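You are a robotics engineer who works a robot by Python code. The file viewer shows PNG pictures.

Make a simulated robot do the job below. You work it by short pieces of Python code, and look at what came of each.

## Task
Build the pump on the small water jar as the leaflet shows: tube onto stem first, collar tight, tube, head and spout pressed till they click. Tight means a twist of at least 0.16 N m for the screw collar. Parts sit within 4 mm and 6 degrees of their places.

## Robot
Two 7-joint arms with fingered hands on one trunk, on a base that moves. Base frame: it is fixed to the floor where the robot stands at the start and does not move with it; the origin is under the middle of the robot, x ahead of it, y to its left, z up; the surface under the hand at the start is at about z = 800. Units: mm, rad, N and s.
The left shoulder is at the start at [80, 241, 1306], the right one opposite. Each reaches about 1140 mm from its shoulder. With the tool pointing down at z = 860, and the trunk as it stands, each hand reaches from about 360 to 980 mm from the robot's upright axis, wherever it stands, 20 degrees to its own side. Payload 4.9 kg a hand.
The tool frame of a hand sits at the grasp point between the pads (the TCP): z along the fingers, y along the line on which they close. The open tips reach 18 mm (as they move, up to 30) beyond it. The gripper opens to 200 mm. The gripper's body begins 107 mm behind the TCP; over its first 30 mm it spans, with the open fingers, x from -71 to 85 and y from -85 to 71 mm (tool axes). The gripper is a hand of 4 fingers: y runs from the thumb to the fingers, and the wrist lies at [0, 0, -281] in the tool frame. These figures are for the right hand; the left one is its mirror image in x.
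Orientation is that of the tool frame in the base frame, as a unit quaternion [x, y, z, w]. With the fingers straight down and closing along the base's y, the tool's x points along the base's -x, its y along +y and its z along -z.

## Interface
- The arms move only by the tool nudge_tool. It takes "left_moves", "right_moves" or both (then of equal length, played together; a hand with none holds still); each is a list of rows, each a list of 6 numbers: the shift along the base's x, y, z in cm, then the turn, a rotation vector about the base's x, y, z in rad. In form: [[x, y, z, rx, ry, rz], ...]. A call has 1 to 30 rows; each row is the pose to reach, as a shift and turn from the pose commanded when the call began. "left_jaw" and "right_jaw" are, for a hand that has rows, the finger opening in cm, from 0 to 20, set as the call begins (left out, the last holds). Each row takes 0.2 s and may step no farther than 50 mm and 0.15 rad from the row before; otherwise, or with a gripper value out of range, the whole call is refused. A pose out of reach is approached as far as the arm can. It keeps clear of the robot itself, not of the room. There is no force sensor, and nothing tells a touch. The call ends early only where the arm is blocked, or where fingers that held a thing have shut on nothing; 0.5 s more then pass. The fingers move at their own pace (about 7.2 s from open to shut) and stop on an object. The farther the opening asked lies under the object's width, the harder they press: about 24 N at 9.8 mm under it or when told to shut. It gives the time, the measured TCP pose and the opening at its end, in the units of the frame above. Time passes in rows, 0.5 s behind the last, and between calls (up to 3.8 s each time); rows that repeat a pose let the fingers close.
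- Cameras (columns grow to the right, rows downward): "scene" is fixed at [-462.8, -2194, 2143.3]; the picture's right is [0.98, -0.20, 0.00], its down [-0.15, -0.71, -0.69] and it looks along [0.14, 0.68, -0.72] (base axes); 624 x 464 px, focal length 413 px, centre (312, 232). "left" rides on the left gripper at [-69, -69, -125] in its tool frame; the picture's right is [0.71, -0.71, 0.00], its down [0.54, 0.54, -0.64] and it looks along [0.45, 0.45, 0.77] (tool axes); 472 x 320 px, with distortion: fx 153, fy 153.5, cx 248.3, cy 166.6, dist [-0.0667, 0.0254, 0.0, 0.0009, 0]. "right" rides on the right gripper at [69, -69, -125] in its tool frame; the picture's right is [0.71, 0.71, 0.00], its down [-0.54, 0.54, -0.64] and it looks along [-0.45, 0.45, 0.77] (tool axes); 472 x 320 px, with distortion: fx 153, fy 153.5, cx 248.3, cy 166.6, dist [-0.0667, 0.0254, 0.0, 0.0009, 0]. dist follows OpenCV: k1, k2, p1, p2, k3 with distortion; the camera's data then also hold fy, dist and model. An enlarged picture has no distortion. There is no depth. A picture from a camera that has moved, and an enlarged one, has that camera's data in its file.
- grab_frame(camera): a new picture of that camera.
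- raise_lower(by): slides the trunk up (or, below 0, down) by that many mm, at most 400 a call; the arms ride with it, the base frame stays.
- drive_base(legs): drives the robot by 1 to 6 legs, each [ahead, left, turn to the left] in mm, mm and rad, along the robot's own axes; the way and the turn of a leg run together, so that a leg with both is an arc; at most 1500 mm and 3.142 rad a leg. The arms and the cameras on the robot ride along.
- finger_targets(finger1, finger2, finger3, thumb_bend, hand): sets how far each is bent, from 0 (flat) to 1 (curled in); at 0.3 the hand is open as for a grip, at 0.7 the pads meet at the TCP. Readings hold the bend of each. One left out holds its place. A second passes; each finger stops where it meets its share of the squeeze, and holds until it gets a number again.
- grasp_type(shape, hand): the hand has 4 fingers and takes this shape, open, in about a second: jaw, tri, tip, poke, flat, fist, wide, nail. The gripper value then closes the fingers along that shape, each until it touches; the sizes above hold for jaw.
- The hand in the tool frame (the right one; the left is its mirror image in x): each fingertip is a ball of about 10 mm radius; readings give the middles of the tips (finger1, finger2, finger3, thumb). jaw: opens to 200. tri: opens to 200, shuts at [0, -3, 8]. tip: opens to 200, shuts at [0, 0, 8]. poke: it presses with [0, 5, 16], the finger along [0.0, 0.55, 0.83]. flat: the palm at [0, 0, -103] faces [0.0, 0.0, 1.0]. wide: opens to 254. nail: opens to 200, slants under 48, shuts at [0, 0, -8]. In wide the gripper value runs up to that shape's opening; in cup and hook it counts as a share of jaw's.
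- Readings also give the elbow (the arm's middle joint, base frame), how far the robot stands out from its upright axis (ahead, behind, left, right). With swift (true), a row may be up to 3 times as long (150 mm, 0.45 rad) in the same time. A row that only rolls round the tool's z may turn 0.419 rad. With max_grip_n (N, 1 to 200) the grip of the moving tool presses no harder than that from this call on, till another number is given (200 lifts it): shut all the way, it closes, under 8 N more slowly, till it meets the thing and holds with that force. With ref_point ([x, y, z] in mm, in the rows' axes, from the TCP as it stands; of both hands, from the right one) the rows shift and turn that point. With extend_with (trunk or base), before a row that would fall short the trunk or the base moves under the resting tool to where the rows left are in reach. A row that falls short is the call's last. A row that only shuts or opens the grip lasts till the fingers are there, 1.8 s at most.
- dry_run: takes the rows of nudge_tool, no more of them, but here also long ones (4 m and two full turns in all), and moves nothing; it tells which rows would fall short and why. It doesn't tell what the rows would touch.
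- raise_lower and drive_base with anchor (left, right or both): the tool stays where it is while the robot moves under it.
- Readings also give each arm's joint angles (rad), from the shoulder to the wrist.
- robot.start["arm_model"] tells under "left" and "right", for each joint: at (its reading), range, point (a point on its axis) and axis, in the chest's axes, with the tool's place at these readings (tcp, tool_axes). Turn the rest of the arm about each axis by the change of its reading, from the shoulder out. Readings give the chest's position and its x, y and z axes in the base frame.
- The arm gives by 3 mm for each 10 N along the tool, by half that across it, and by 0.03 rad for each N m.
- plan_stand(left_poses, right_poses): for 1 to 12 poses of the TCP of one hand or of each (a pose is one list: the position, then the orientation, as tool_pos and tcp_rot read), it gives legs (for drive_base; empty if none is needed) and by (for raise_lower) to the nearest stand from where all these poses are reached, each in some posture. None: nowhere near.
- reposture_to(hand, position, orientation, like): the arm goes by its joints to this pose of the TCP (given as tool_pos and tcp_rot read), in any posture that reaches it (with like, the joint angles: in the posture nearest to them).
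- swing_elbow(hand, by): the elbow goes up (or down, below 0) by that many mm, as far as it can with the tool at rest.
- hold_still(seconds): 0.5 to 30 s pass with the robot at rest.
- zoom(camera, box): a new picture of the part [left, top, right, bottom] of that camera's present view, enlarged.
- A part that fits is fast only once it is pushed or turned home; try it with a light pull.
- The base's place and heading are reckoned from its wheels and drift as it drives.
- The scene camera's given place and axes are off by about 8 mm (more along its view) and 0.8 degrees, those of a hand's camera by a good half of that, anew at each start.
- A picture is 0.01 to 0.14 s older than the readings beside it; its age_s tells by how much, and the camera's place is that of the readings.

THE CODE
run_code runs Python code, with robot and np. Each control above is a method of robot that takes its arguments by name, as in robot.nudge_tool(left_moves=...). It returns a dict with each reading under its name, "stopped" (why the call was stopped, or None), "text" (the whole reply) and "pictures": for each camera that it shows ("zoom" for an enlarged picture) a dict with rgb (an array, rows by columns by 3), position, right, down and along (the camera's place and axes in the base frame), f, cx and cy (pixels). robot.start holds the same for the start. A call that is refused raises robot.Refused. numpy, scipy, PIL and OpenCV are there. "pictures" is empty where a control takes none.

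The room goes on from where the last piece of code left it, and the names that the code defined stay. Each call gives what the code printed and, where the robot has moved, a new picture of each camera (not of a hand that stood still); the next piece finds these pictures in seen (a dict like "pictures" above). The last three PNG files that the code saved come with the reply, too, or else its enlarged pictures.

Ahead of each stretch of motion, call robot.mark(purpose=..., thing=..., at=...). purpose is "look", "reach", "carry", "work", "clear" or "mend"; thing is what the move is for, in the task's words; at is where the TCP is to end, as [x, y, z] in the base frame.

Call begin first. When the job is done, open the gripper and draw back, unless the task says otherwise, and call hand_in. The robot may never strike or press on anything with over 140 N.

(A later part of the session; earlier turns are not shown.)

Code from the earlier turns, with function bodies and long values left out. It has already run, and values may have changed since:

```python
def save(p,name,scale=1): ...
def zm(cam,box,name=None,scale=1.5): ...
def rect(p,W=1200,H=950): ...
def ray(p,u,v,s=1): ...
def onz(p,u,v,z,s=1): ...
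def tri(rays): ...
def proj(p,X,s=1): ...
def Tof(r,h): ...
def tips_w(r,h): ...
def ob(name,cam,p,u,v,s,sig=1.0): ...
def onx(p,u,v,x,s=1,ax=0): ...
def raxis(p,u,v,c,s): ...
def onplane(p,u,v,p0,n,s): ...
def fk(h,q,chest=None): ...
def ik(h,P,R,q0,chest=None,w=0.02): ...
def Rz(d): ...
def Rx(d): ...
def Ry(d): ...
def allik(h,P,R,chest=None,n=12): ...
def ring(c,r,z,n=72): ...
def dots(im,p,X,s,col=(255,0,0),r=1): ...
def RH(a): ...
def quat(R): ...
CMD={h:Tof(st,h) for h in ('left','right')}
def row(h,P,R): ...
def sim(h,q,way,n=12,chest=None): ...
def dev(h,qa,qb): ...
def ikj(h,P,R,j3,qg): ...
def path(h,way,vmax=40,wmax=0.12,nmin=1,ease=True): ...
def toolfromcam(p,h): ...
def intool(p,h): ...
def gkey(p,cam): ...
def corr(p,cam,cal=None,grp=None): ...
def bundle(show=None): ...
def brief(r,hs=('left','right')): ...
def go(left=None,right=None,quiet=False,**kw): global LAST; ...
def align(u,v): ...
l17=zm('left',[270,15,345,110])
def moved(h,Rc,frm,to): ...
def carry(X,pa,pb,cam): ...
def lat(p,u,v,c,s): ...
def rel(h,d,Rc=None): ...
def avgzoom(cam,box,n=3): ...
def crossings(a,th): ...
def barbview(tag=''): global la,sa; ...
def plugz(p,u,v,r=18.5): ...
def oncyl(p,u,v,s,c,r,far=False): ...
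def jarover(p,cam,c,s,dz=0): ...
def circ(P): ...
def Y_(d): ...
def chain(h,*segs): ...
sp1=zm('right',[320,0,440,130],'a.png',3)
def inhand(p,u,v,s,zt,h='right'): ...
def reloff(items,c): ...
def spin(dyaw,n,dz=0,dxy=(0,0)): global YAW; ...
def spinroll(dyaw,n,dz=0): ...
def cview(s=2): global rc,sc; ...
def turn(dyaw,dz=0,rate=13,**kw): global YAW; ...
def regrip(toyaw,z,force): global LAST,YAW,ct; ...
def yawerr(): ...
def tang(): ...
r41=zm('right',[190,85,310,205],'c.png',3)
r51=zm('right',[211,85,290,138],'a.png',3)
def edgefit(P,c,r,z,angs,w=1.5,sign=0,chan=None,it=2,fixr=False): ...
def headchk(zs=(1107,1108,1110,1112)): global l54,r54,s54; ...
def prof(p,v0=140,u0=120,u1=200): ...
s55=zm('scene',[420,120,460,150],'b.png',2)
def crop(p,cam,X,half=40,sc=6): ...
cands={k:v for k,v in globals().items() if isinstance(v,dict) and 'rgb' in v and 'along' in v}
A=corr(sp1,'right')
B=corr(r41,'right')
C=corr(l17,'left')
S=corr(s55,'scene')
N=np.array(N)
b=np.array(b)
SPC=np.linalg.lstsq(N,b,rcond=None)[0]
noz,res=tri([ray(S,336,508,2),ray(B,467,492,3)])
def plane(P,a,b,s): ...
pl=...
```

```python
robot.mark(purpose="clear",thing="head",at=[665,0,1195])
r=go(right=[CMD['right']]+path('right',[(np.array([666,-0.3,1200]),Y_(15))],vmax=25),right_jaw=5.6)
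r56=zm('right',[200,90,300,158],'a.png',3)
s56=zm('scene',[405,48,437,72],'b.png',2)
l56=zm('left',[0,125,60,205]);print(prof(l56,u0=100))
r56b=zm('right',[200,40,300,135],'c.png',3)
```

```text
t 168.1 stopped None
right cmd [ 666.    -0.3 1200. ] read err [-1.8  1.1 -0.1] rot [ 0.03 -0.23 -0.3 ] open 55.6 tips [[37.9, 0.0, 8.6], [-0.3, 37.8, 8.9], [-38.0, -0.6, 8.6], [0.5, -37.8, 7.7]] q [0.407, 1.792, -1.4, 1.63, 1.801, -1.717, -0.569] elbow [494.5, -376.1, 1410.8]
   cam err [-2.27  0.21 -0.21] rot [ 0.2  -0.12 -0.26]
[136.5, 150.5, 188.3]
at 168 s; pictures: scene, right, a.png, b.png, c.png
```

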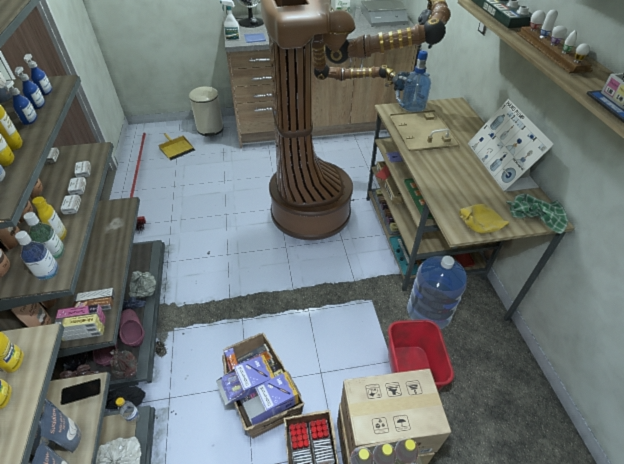

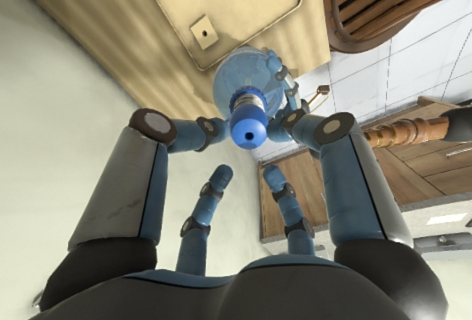

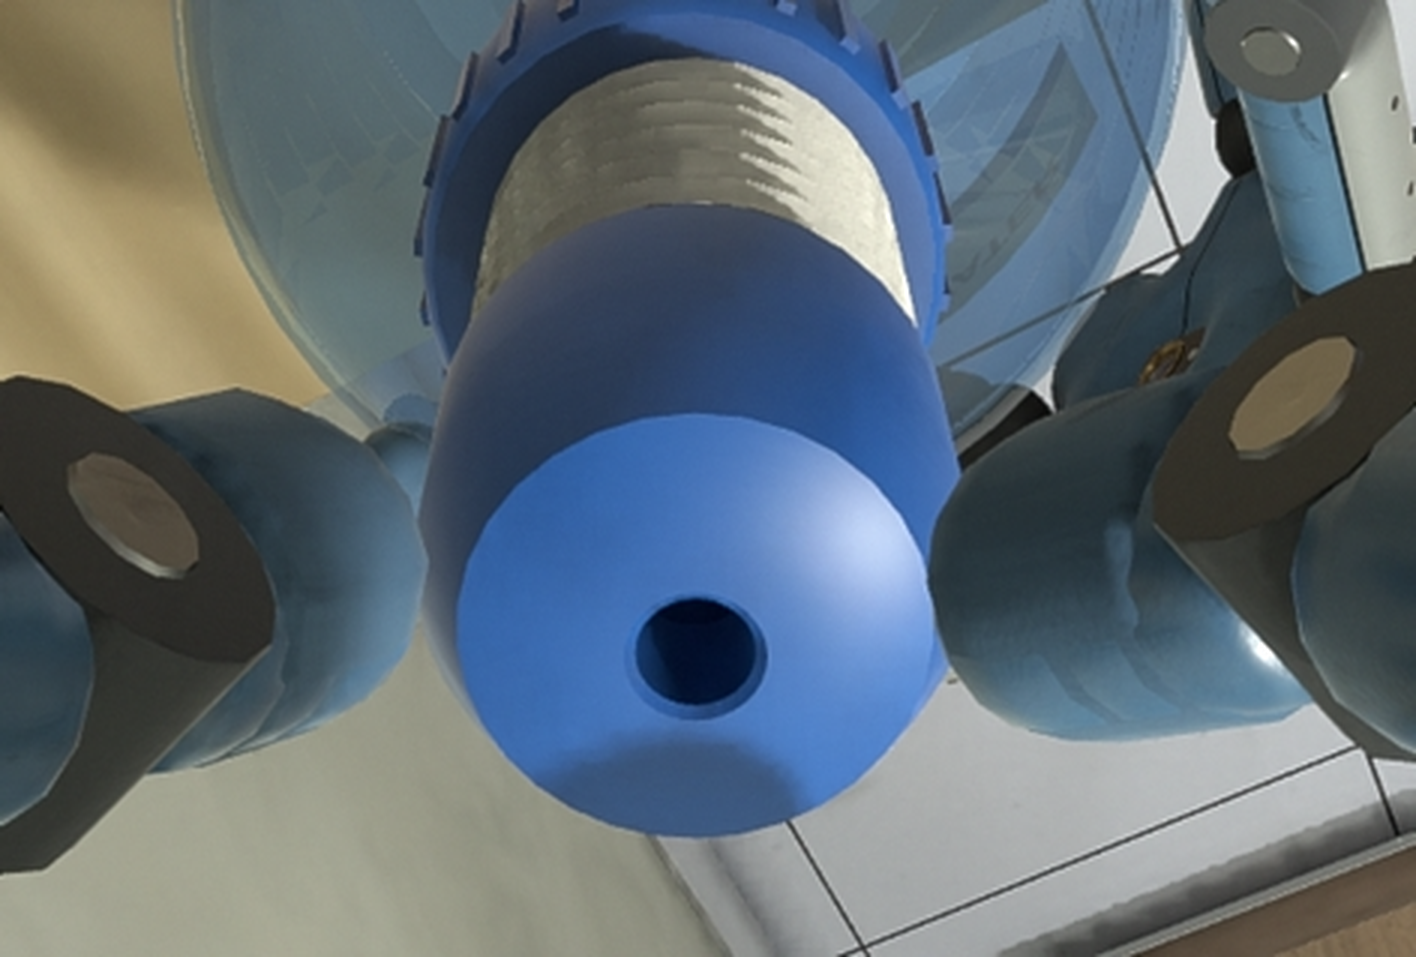

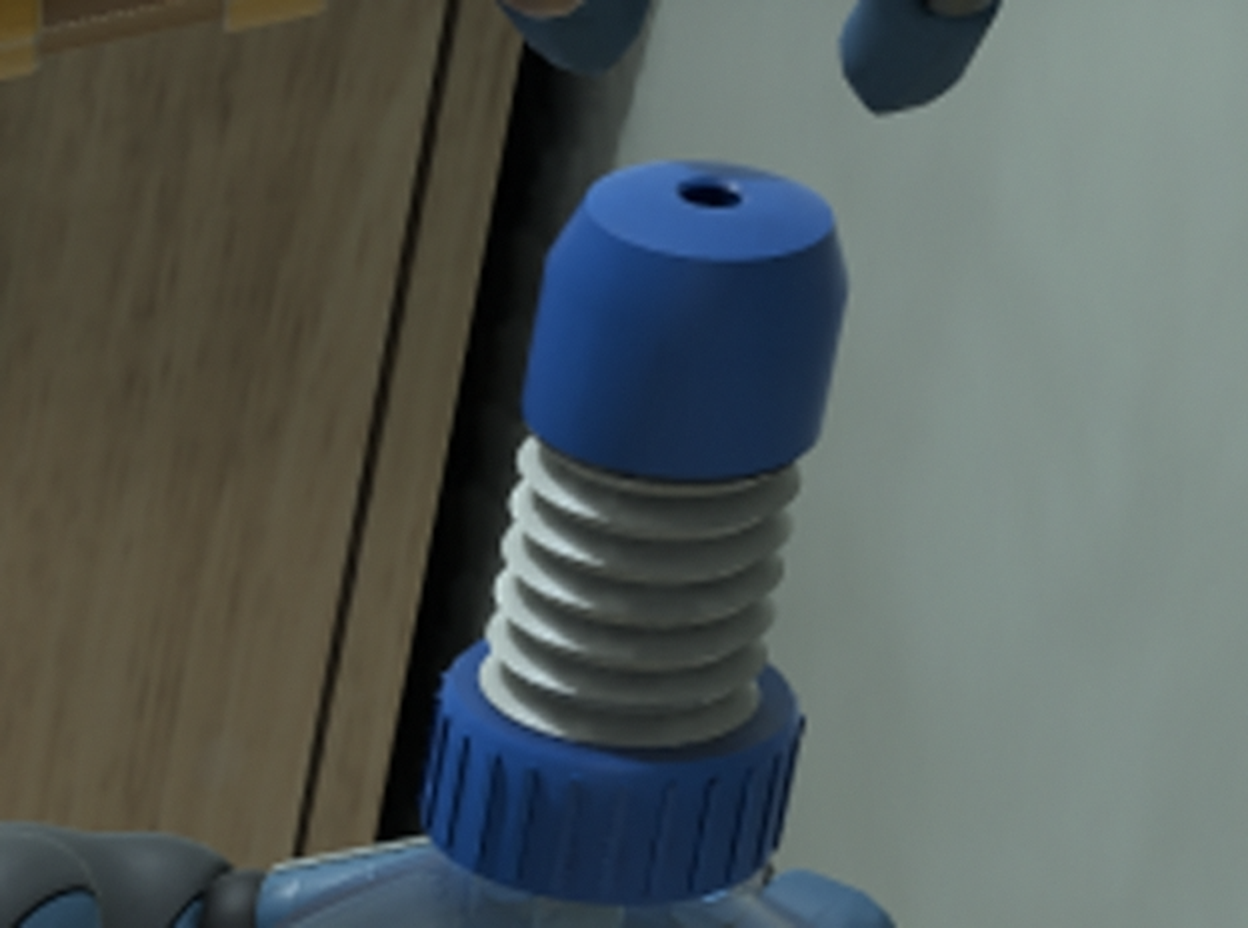

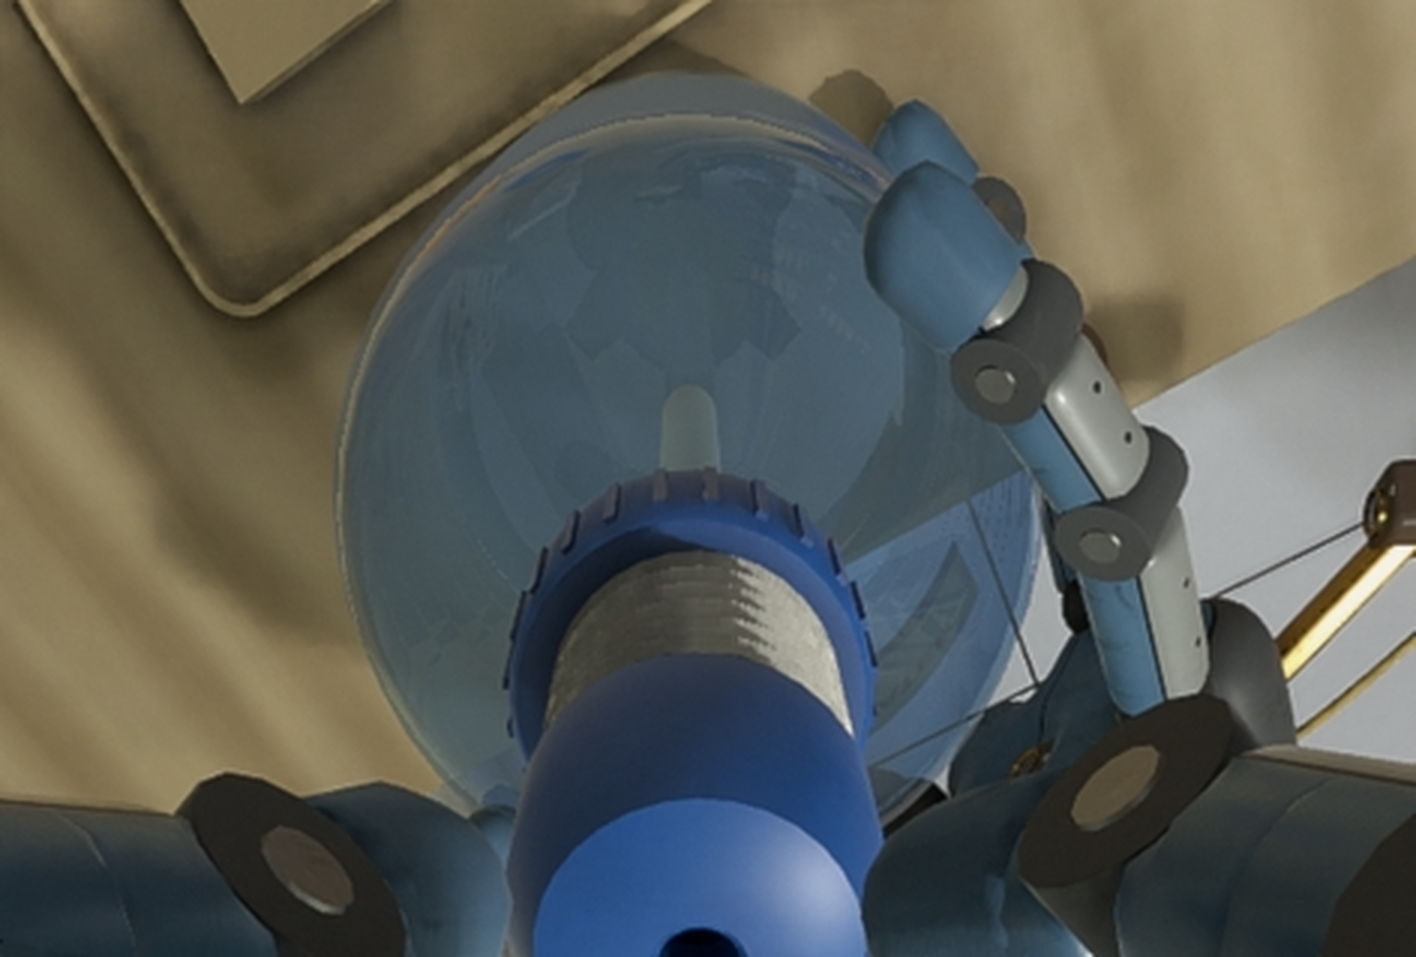

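```python
l57=robot.grab_frame(camera='left')['pictures']['left'];save(l57,'a.png',3)
s57=zm('scene',[392,72,440,114],'b.png',2)
P=corr(r56b,'right');cJ=np.array([664.7,1.3,0])
print(oncyl(P,958,544,3,cJ,80.7,True),oncyl(P,979,590,3,cJ,80.7,True))
P=corr(r51,'right');print(oncyl(P,1143,94,3,cJ,80.7,True),oncyl(P,1185,176,3,cJ,80.7,True))
P=corr(r56,'right');PS=corr(s56,'scene')
HH,res=tri([ray(P,698,655,3),ray(PS,709,192,2)]);print(HH,res)
print(edgefit(P,HH,22,HH[2]-3,np.r_[0:360:5]),edgefit(P,HH,6.4,HH[2],np.r_[0:360:10],w=0.4))
s58=zm('scene',[465,95,560,195],'c.png',2)
```

```text
(131.6, 859.5) (131.5, 902.7)
(130.9, 850.6) (131.2, 900.5)
[ 663.38    2.72 1150.04] [0.3, 0.3]
(array([663.98,   2.71]), 21.85, 70, 0.08) (array([663.98,   2.78]), 6.53, 27, 0.02)
at 168 s; pictures: a.png, b.png, c.png
```

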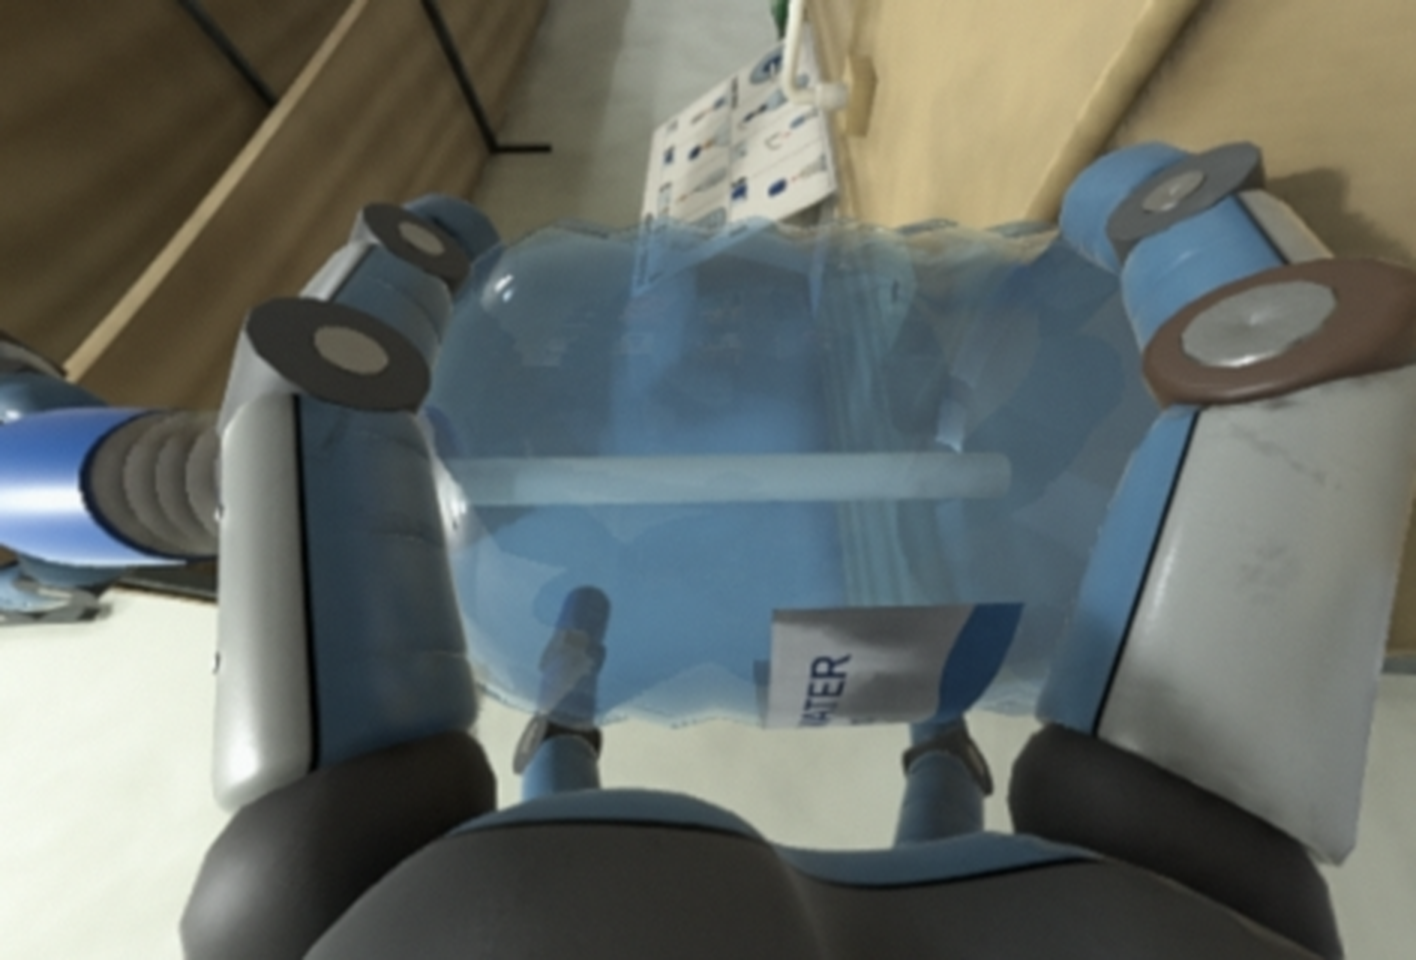

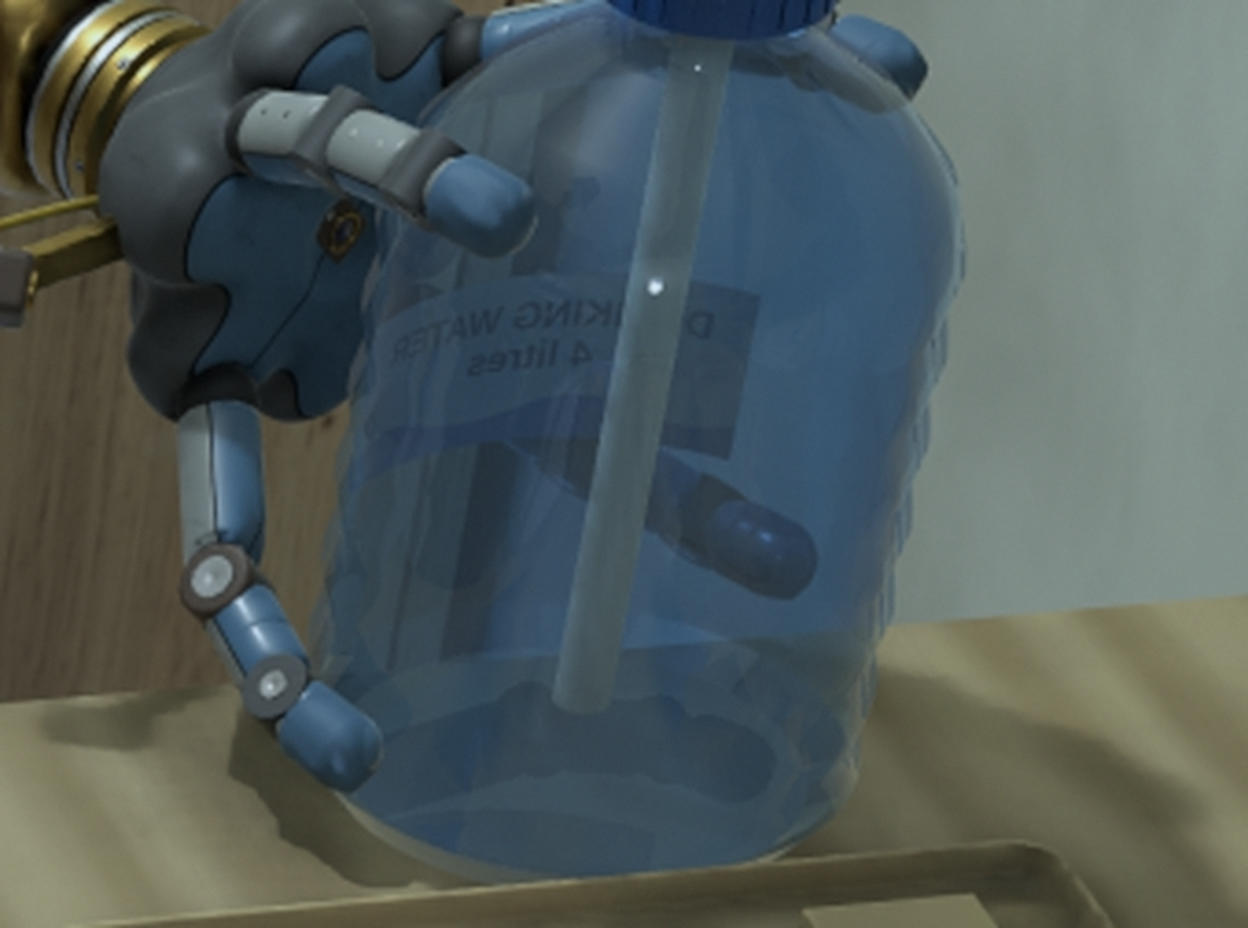

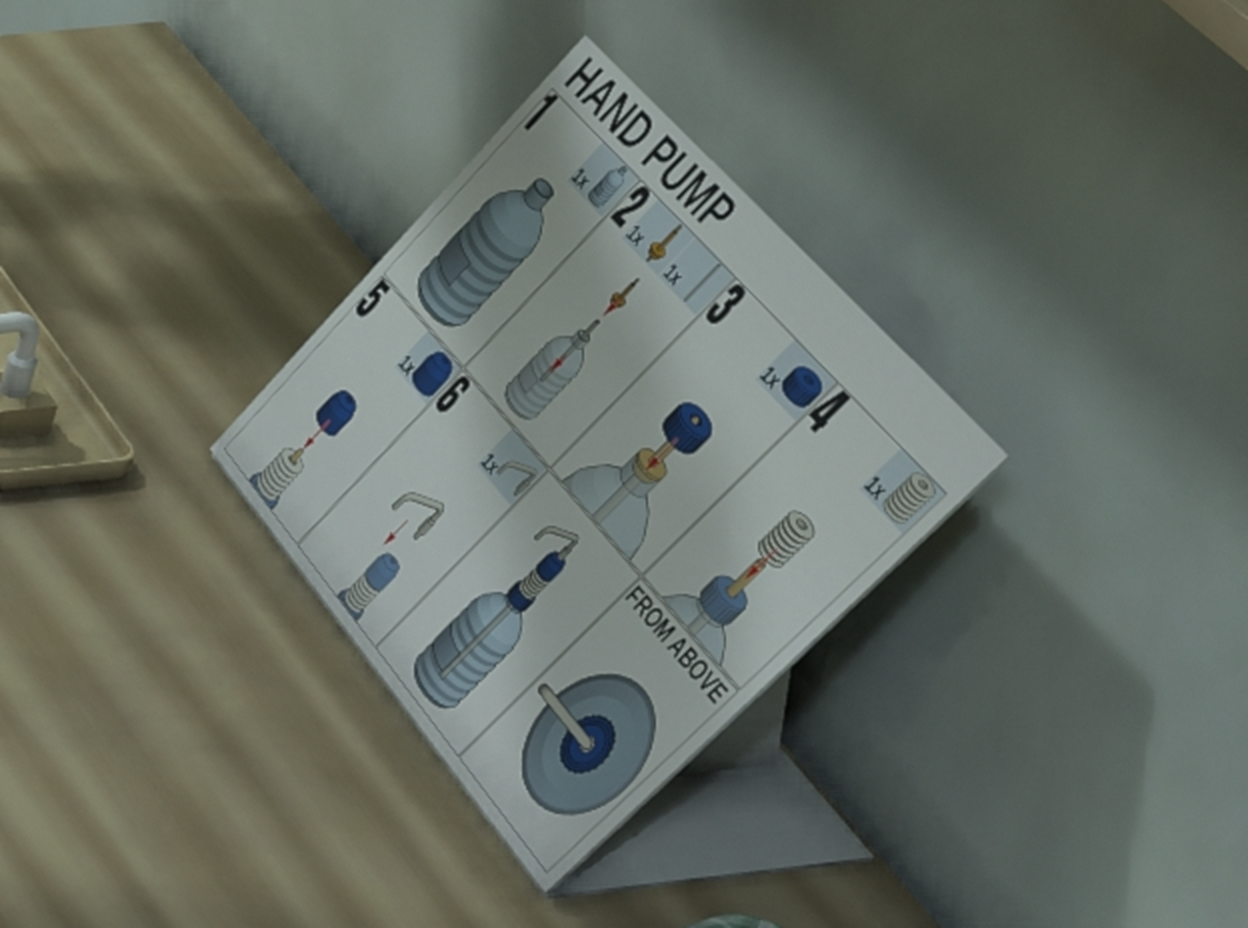

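```python
PS=corr(s57,'scene');PL=corr(l57,'left')
print(oncyl(PS,761,295,2,cJ,80.7,True),oncyl(PS,729,460,2,cJ,80.7,True),'text',oncyl(PS,714,325,2,cJ,80.7,True),oncyl(PS,390,355,2,cJ,80.7,True),oncyl(PS,593,352,2,cJ,80.7,True),oncyl(PS,467,366,2,cJ,80.7,True))
print(oncyl(PL,774,610,3,cJ,80.7),oncyl(PL,1023,602,3,cJ,80.7))
robot.mark(purpose="reach",thing="spout",at=[709,-391.4,846])
pp=path('right',[(np.array([666,-110,1190]),Y_(21)),(np.array([678,-300,1035]),Y_(36)),(np.array([711.3,-392.6,925]),Y_(43))],vmax=42)
r=go(right=pp,right_jaw=4.4);YAW=43
r59=zm('right',[190,70,350,178],'a.png',3)
s59=zm('scene',[415,105,475,150],'b.png',2)
```

```text
(41.5, 912.3) (41.1, 862.4) text (49.8, 900.1) (121.8, 897.4) (72.7, 887.1) (99.2, 885.4)
(133.4, 911.9) (133.9, 864.2)
t 172.2 stopped None
right cmd [ 711.3 -392.6  925. ] read err [-2.3  1.7  0.2] rot [-0.11 -0.04 -0.08] open 44.6 tips [[30.9, 0.1, 8.5], [-0.2, 30.7, 8.6], [-32.2, -0.1, 7.4], [0.1, -32.2, 8.3]] q [1.018, 1.445, -1.658, 1.634, 1.435, -1.492, -1.693] elbow [348.8, -595.8, 1247.2]
   cam err [-1.1  -0.6   0.92] rot [-0.28  0.02 -0.14]
at 172 s; pictures: scene, right, a.png, b.png
```

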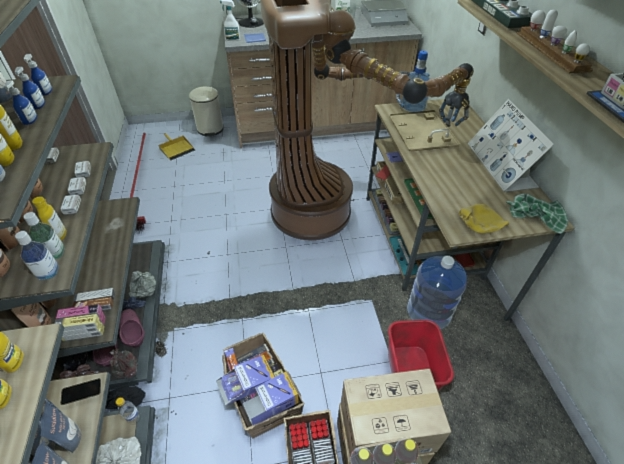

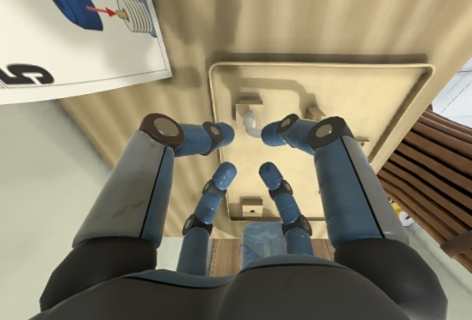

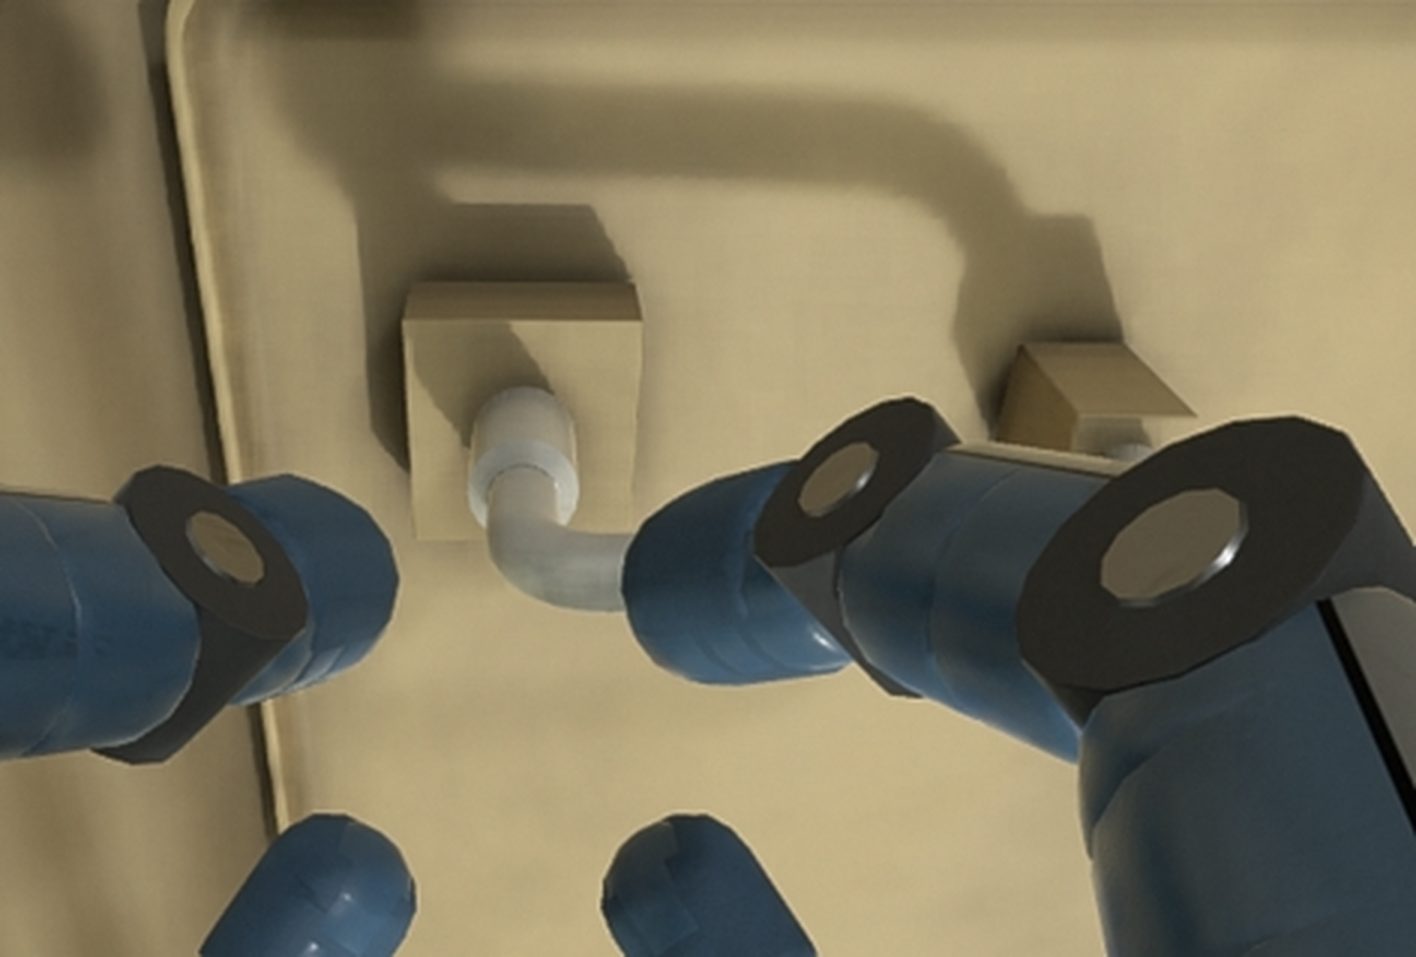

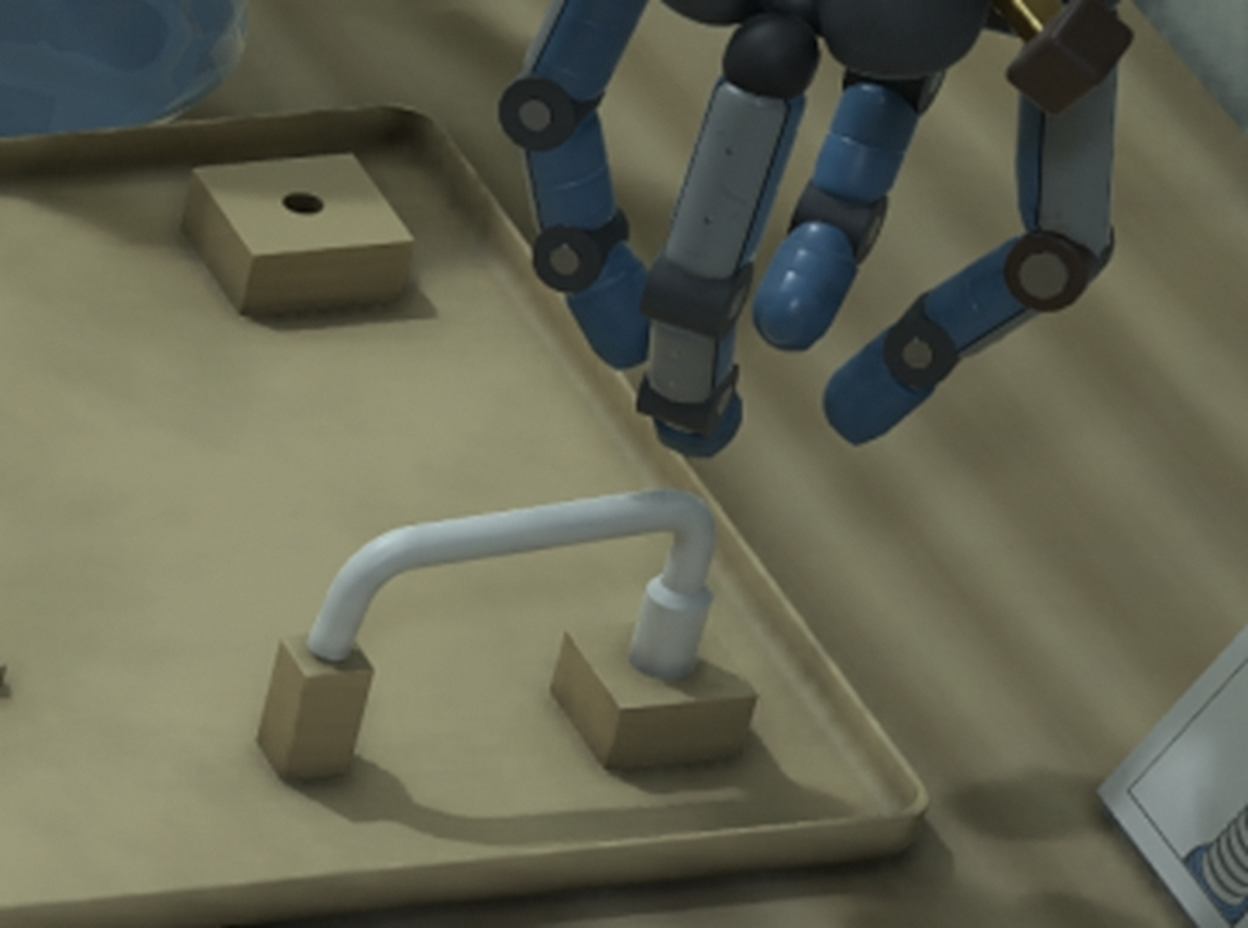

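```python
a=inhand(r59,523,491,3,925.3-844.3);print(a,Y_(43)@a)
b_=np.mean([inhand(r59,u,v,3,925.3-824) for u,v in [(403,318),(642,321),(632,542),(415,539)]],0);print(b_,Y_(43)@b_)
d=(Y_(43)@a)[:2];assert np.linalg.norm(d)<4
r=go(right=path('right',[(np.r_[CMD['right'][0][:2]+d,846],Y_(43))],vmax=20))
r60=zm('right',[200,115,300,185],'a.png',3)
s60=zm('scene',[420,120,460,150],'b.png',2)
l60=zm('left',[240,0,320,60],'c.png',2)
```

```text
[ 1.01  1.27 81.  ] [ -1.6    0.24 -81.  ]
[  1.58   0.71 101.3 ] [  -1.64   -0.56 -101.3 ]
t 174.0 stopped None
right cmd [ 709.7  -392.36  846.  ] read err [-2.8  -0.04  0.6 ] rot [-0.11 -0.04 -0.08] open 44.6 tips [[30.9, 0.1, 8.5], [-0.2, 30.7, 8.6], [-32.2, -0.1, 7.4], [0.1, -32.2, 8.3]] q [1.011, 1.358, -1.737, 1.583, 1.349, -1.408, -1.71] elbow [346.4, -589.5, 1203.7]
   cam err [-4.16  0.04  2.92] rot [-0.11 -0.03 -0.1 ]
at 174 s; pictures: scene, right, a.png, b.png, c.png
```

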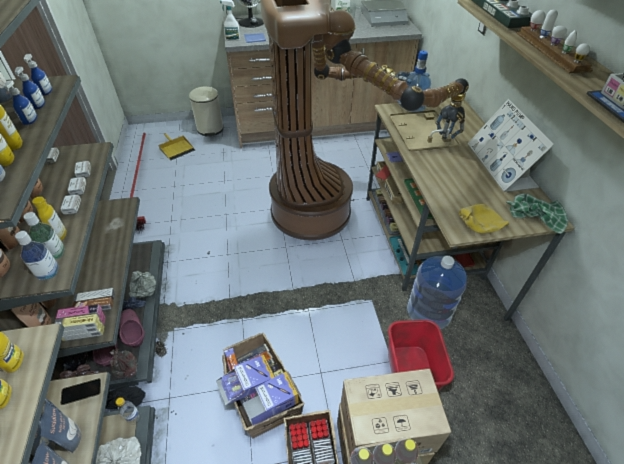

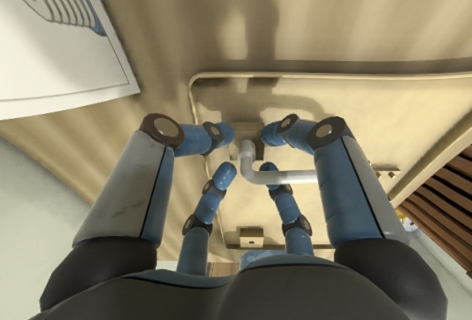

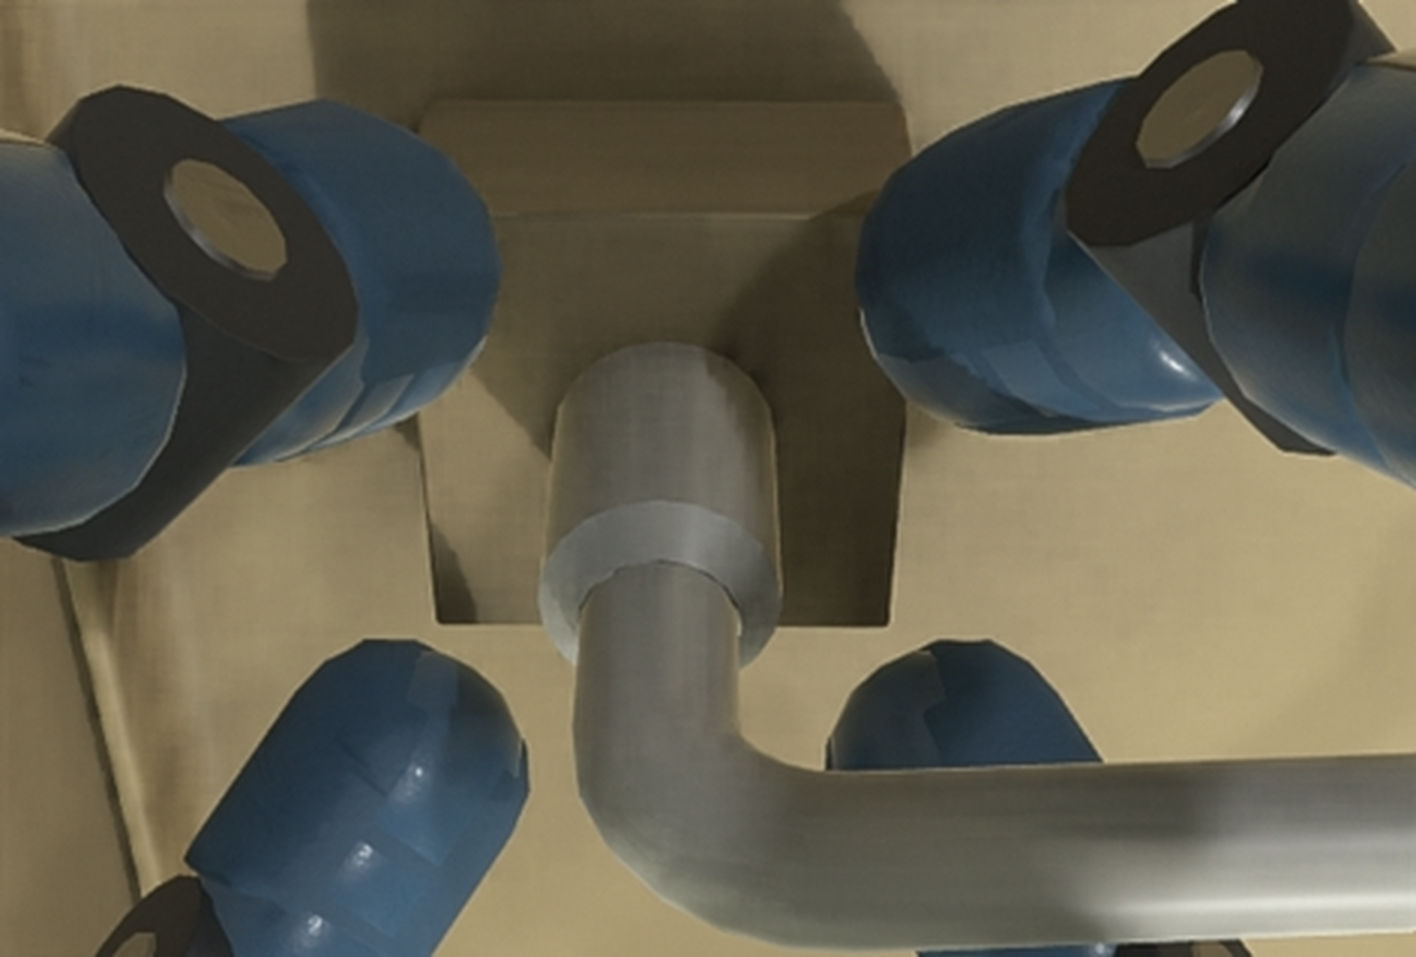

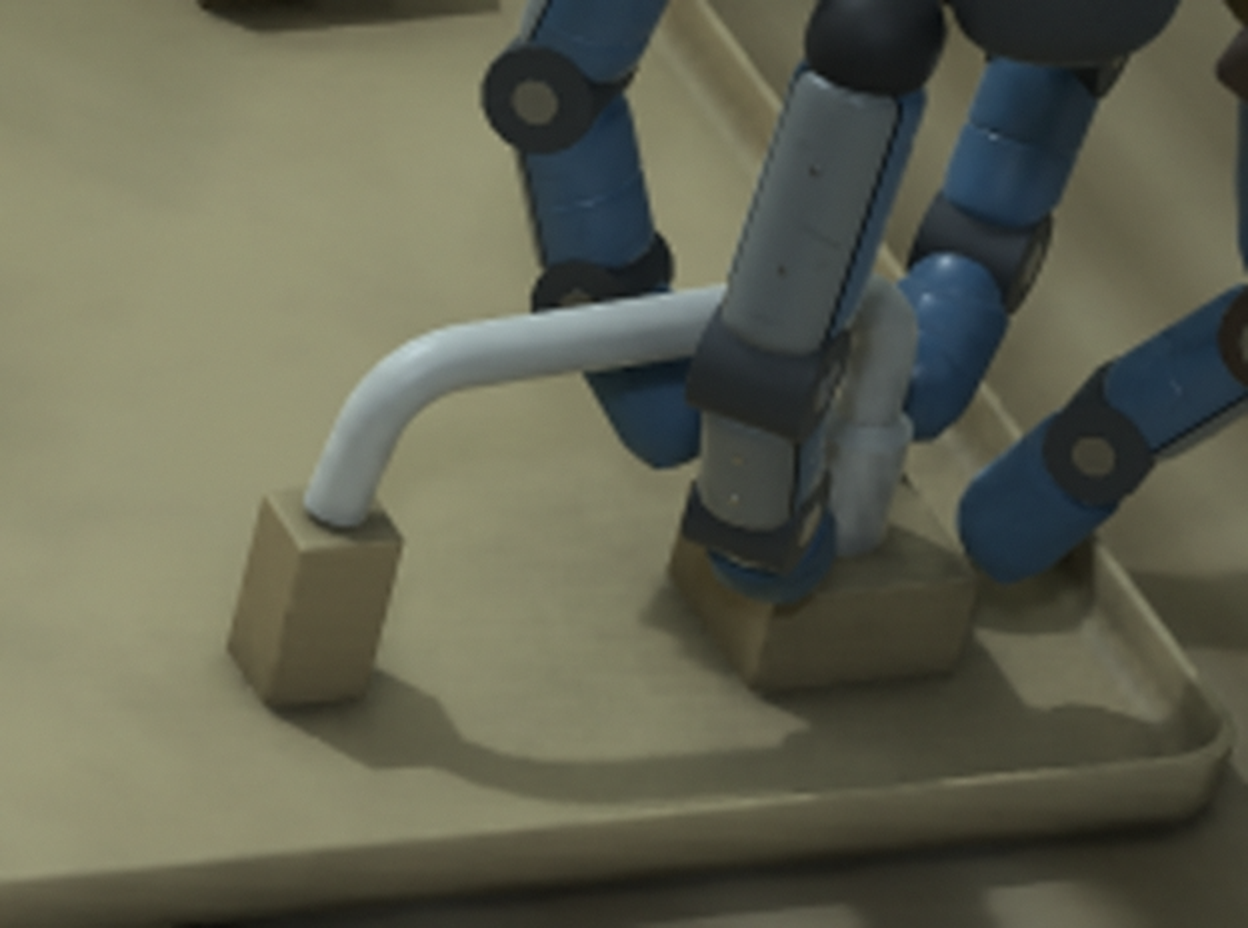

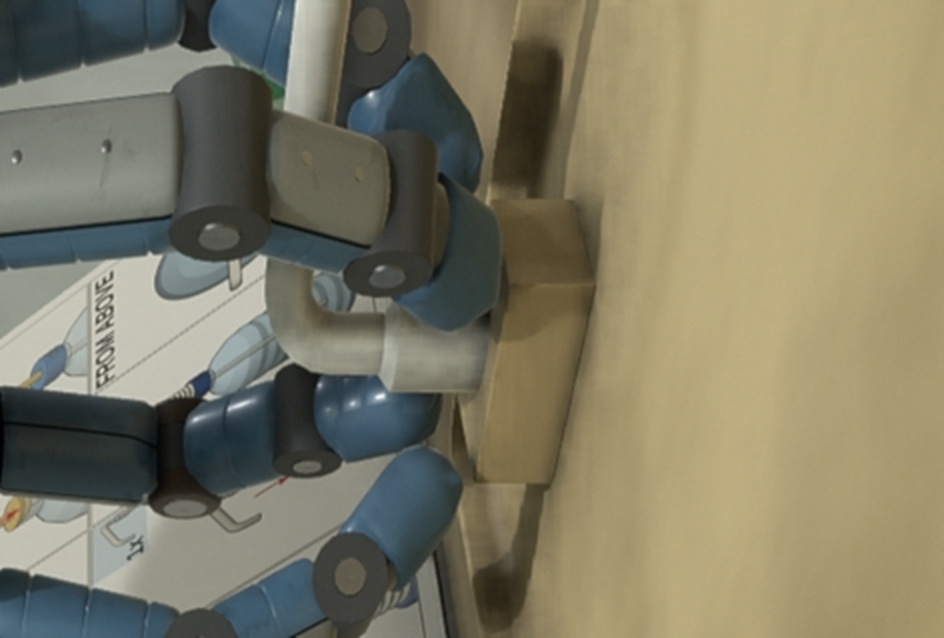

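```python
c4=np.array([inhand(r59,u,v,3,925.3-824) for u,v in [(403,318),(642,321),(632,542),(415,539)]]);print(np.linalg.norm(c4-np.roll(c4,1,0),axis=1))
PT=corr(intool(r60,'right'),'right')
for zt in (21.5,22.6,24):
    a=inhand(r60,437,623,3,zt);b=inhand(r60,889,626,3,zt);c=inhand(r60,660,215,3,zt)
    e=(b-a)/np.linalg.norm(b-a);nn=np.array([e[1],-e[0],0]);dep=(c-a)@nn
    cen=(a+b)/2+nn*dep/2
    bo=edgefit(PT,inhand(r60,660,597,3,zt-20.3),9,zt-20.3,np.r_[-165:75:6],w=0.8)
    print(zt,np.linalg.norm(b-a),dep,'block',Y_(43)@cen,'boss',bo,Y_(43)@np.r_[bo[0],0])
print('finger mid',Y_(43)@(inhand(r60,501,270,3,8)+inhand(r60,857,280,3,8))/2,Y_(43)@(inhand(r60,529,770,3,8)+inhand(r60,827,770,3,8))/2)
```

```text
[39.82 39.56 39.91 40.22]
21.5 39.43662506607623 39.06101542734512 block [  1.37  -0.87 -21.5 ] boss (array([-1.34, -0.52]), 9.05, 40, 0.05) [1.34 0.53 0.  ]
22.6 39.74135887941911 39.362846838229714 block [  1.41  -0.15 -22.6 ] boss (array([-1.95,  0.06]), 9.14, 40, 0.05) [1.38 1.38 0.  ]
24 40.129201914582794 39.74699590662825 block [  1.46   0.75 -24.  ] boss (array([-2.72,  0.81]), 9.24, 40, 0.05) [1.44 2.45 0.  ]
finger mid [ -0.78 -22.71  -8.  ] [ 0.81 23.57 -8.  ]
at 174 s; pictures: none, as the robot has not moved
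```

```python
p=rel('right',[1.4,0.4,-0.5])
r=go(right=[p]*7,right_jaw=0.5,max_grip_n=30)
r61=zm('right',[200,115,300,185],'a.png',3)
s61=zm('scene',[420,120,460,150],'b.png',2)
l61=zm('left',[240,0,320,60],'c.png',2)
```

```text
t 175.9 stopped None
right cmd [ 711.1  -391.96  845.5 ] read err [-2.6   0.66  0.6 ] rot [-0.21 -0.08 -0.08] open 16.6 tips [[16.1, -0.2, 7.9], [-0.2, 16.2, 6.8], [-15.5, -0.1, 6.9], [-0.3, -15.0, 7.1]] q [1.007, 1.358, -1.737, 1.578, 1.347, -1.408, -1.712] elbow [347.1, -586.4, 1204.1]
   cam err [-2.23 -0.46  0.87] rot [-0.2  -0.05 -0.16]
at 176 s; pictures: scene, right, a.png, b.png, c.png
```

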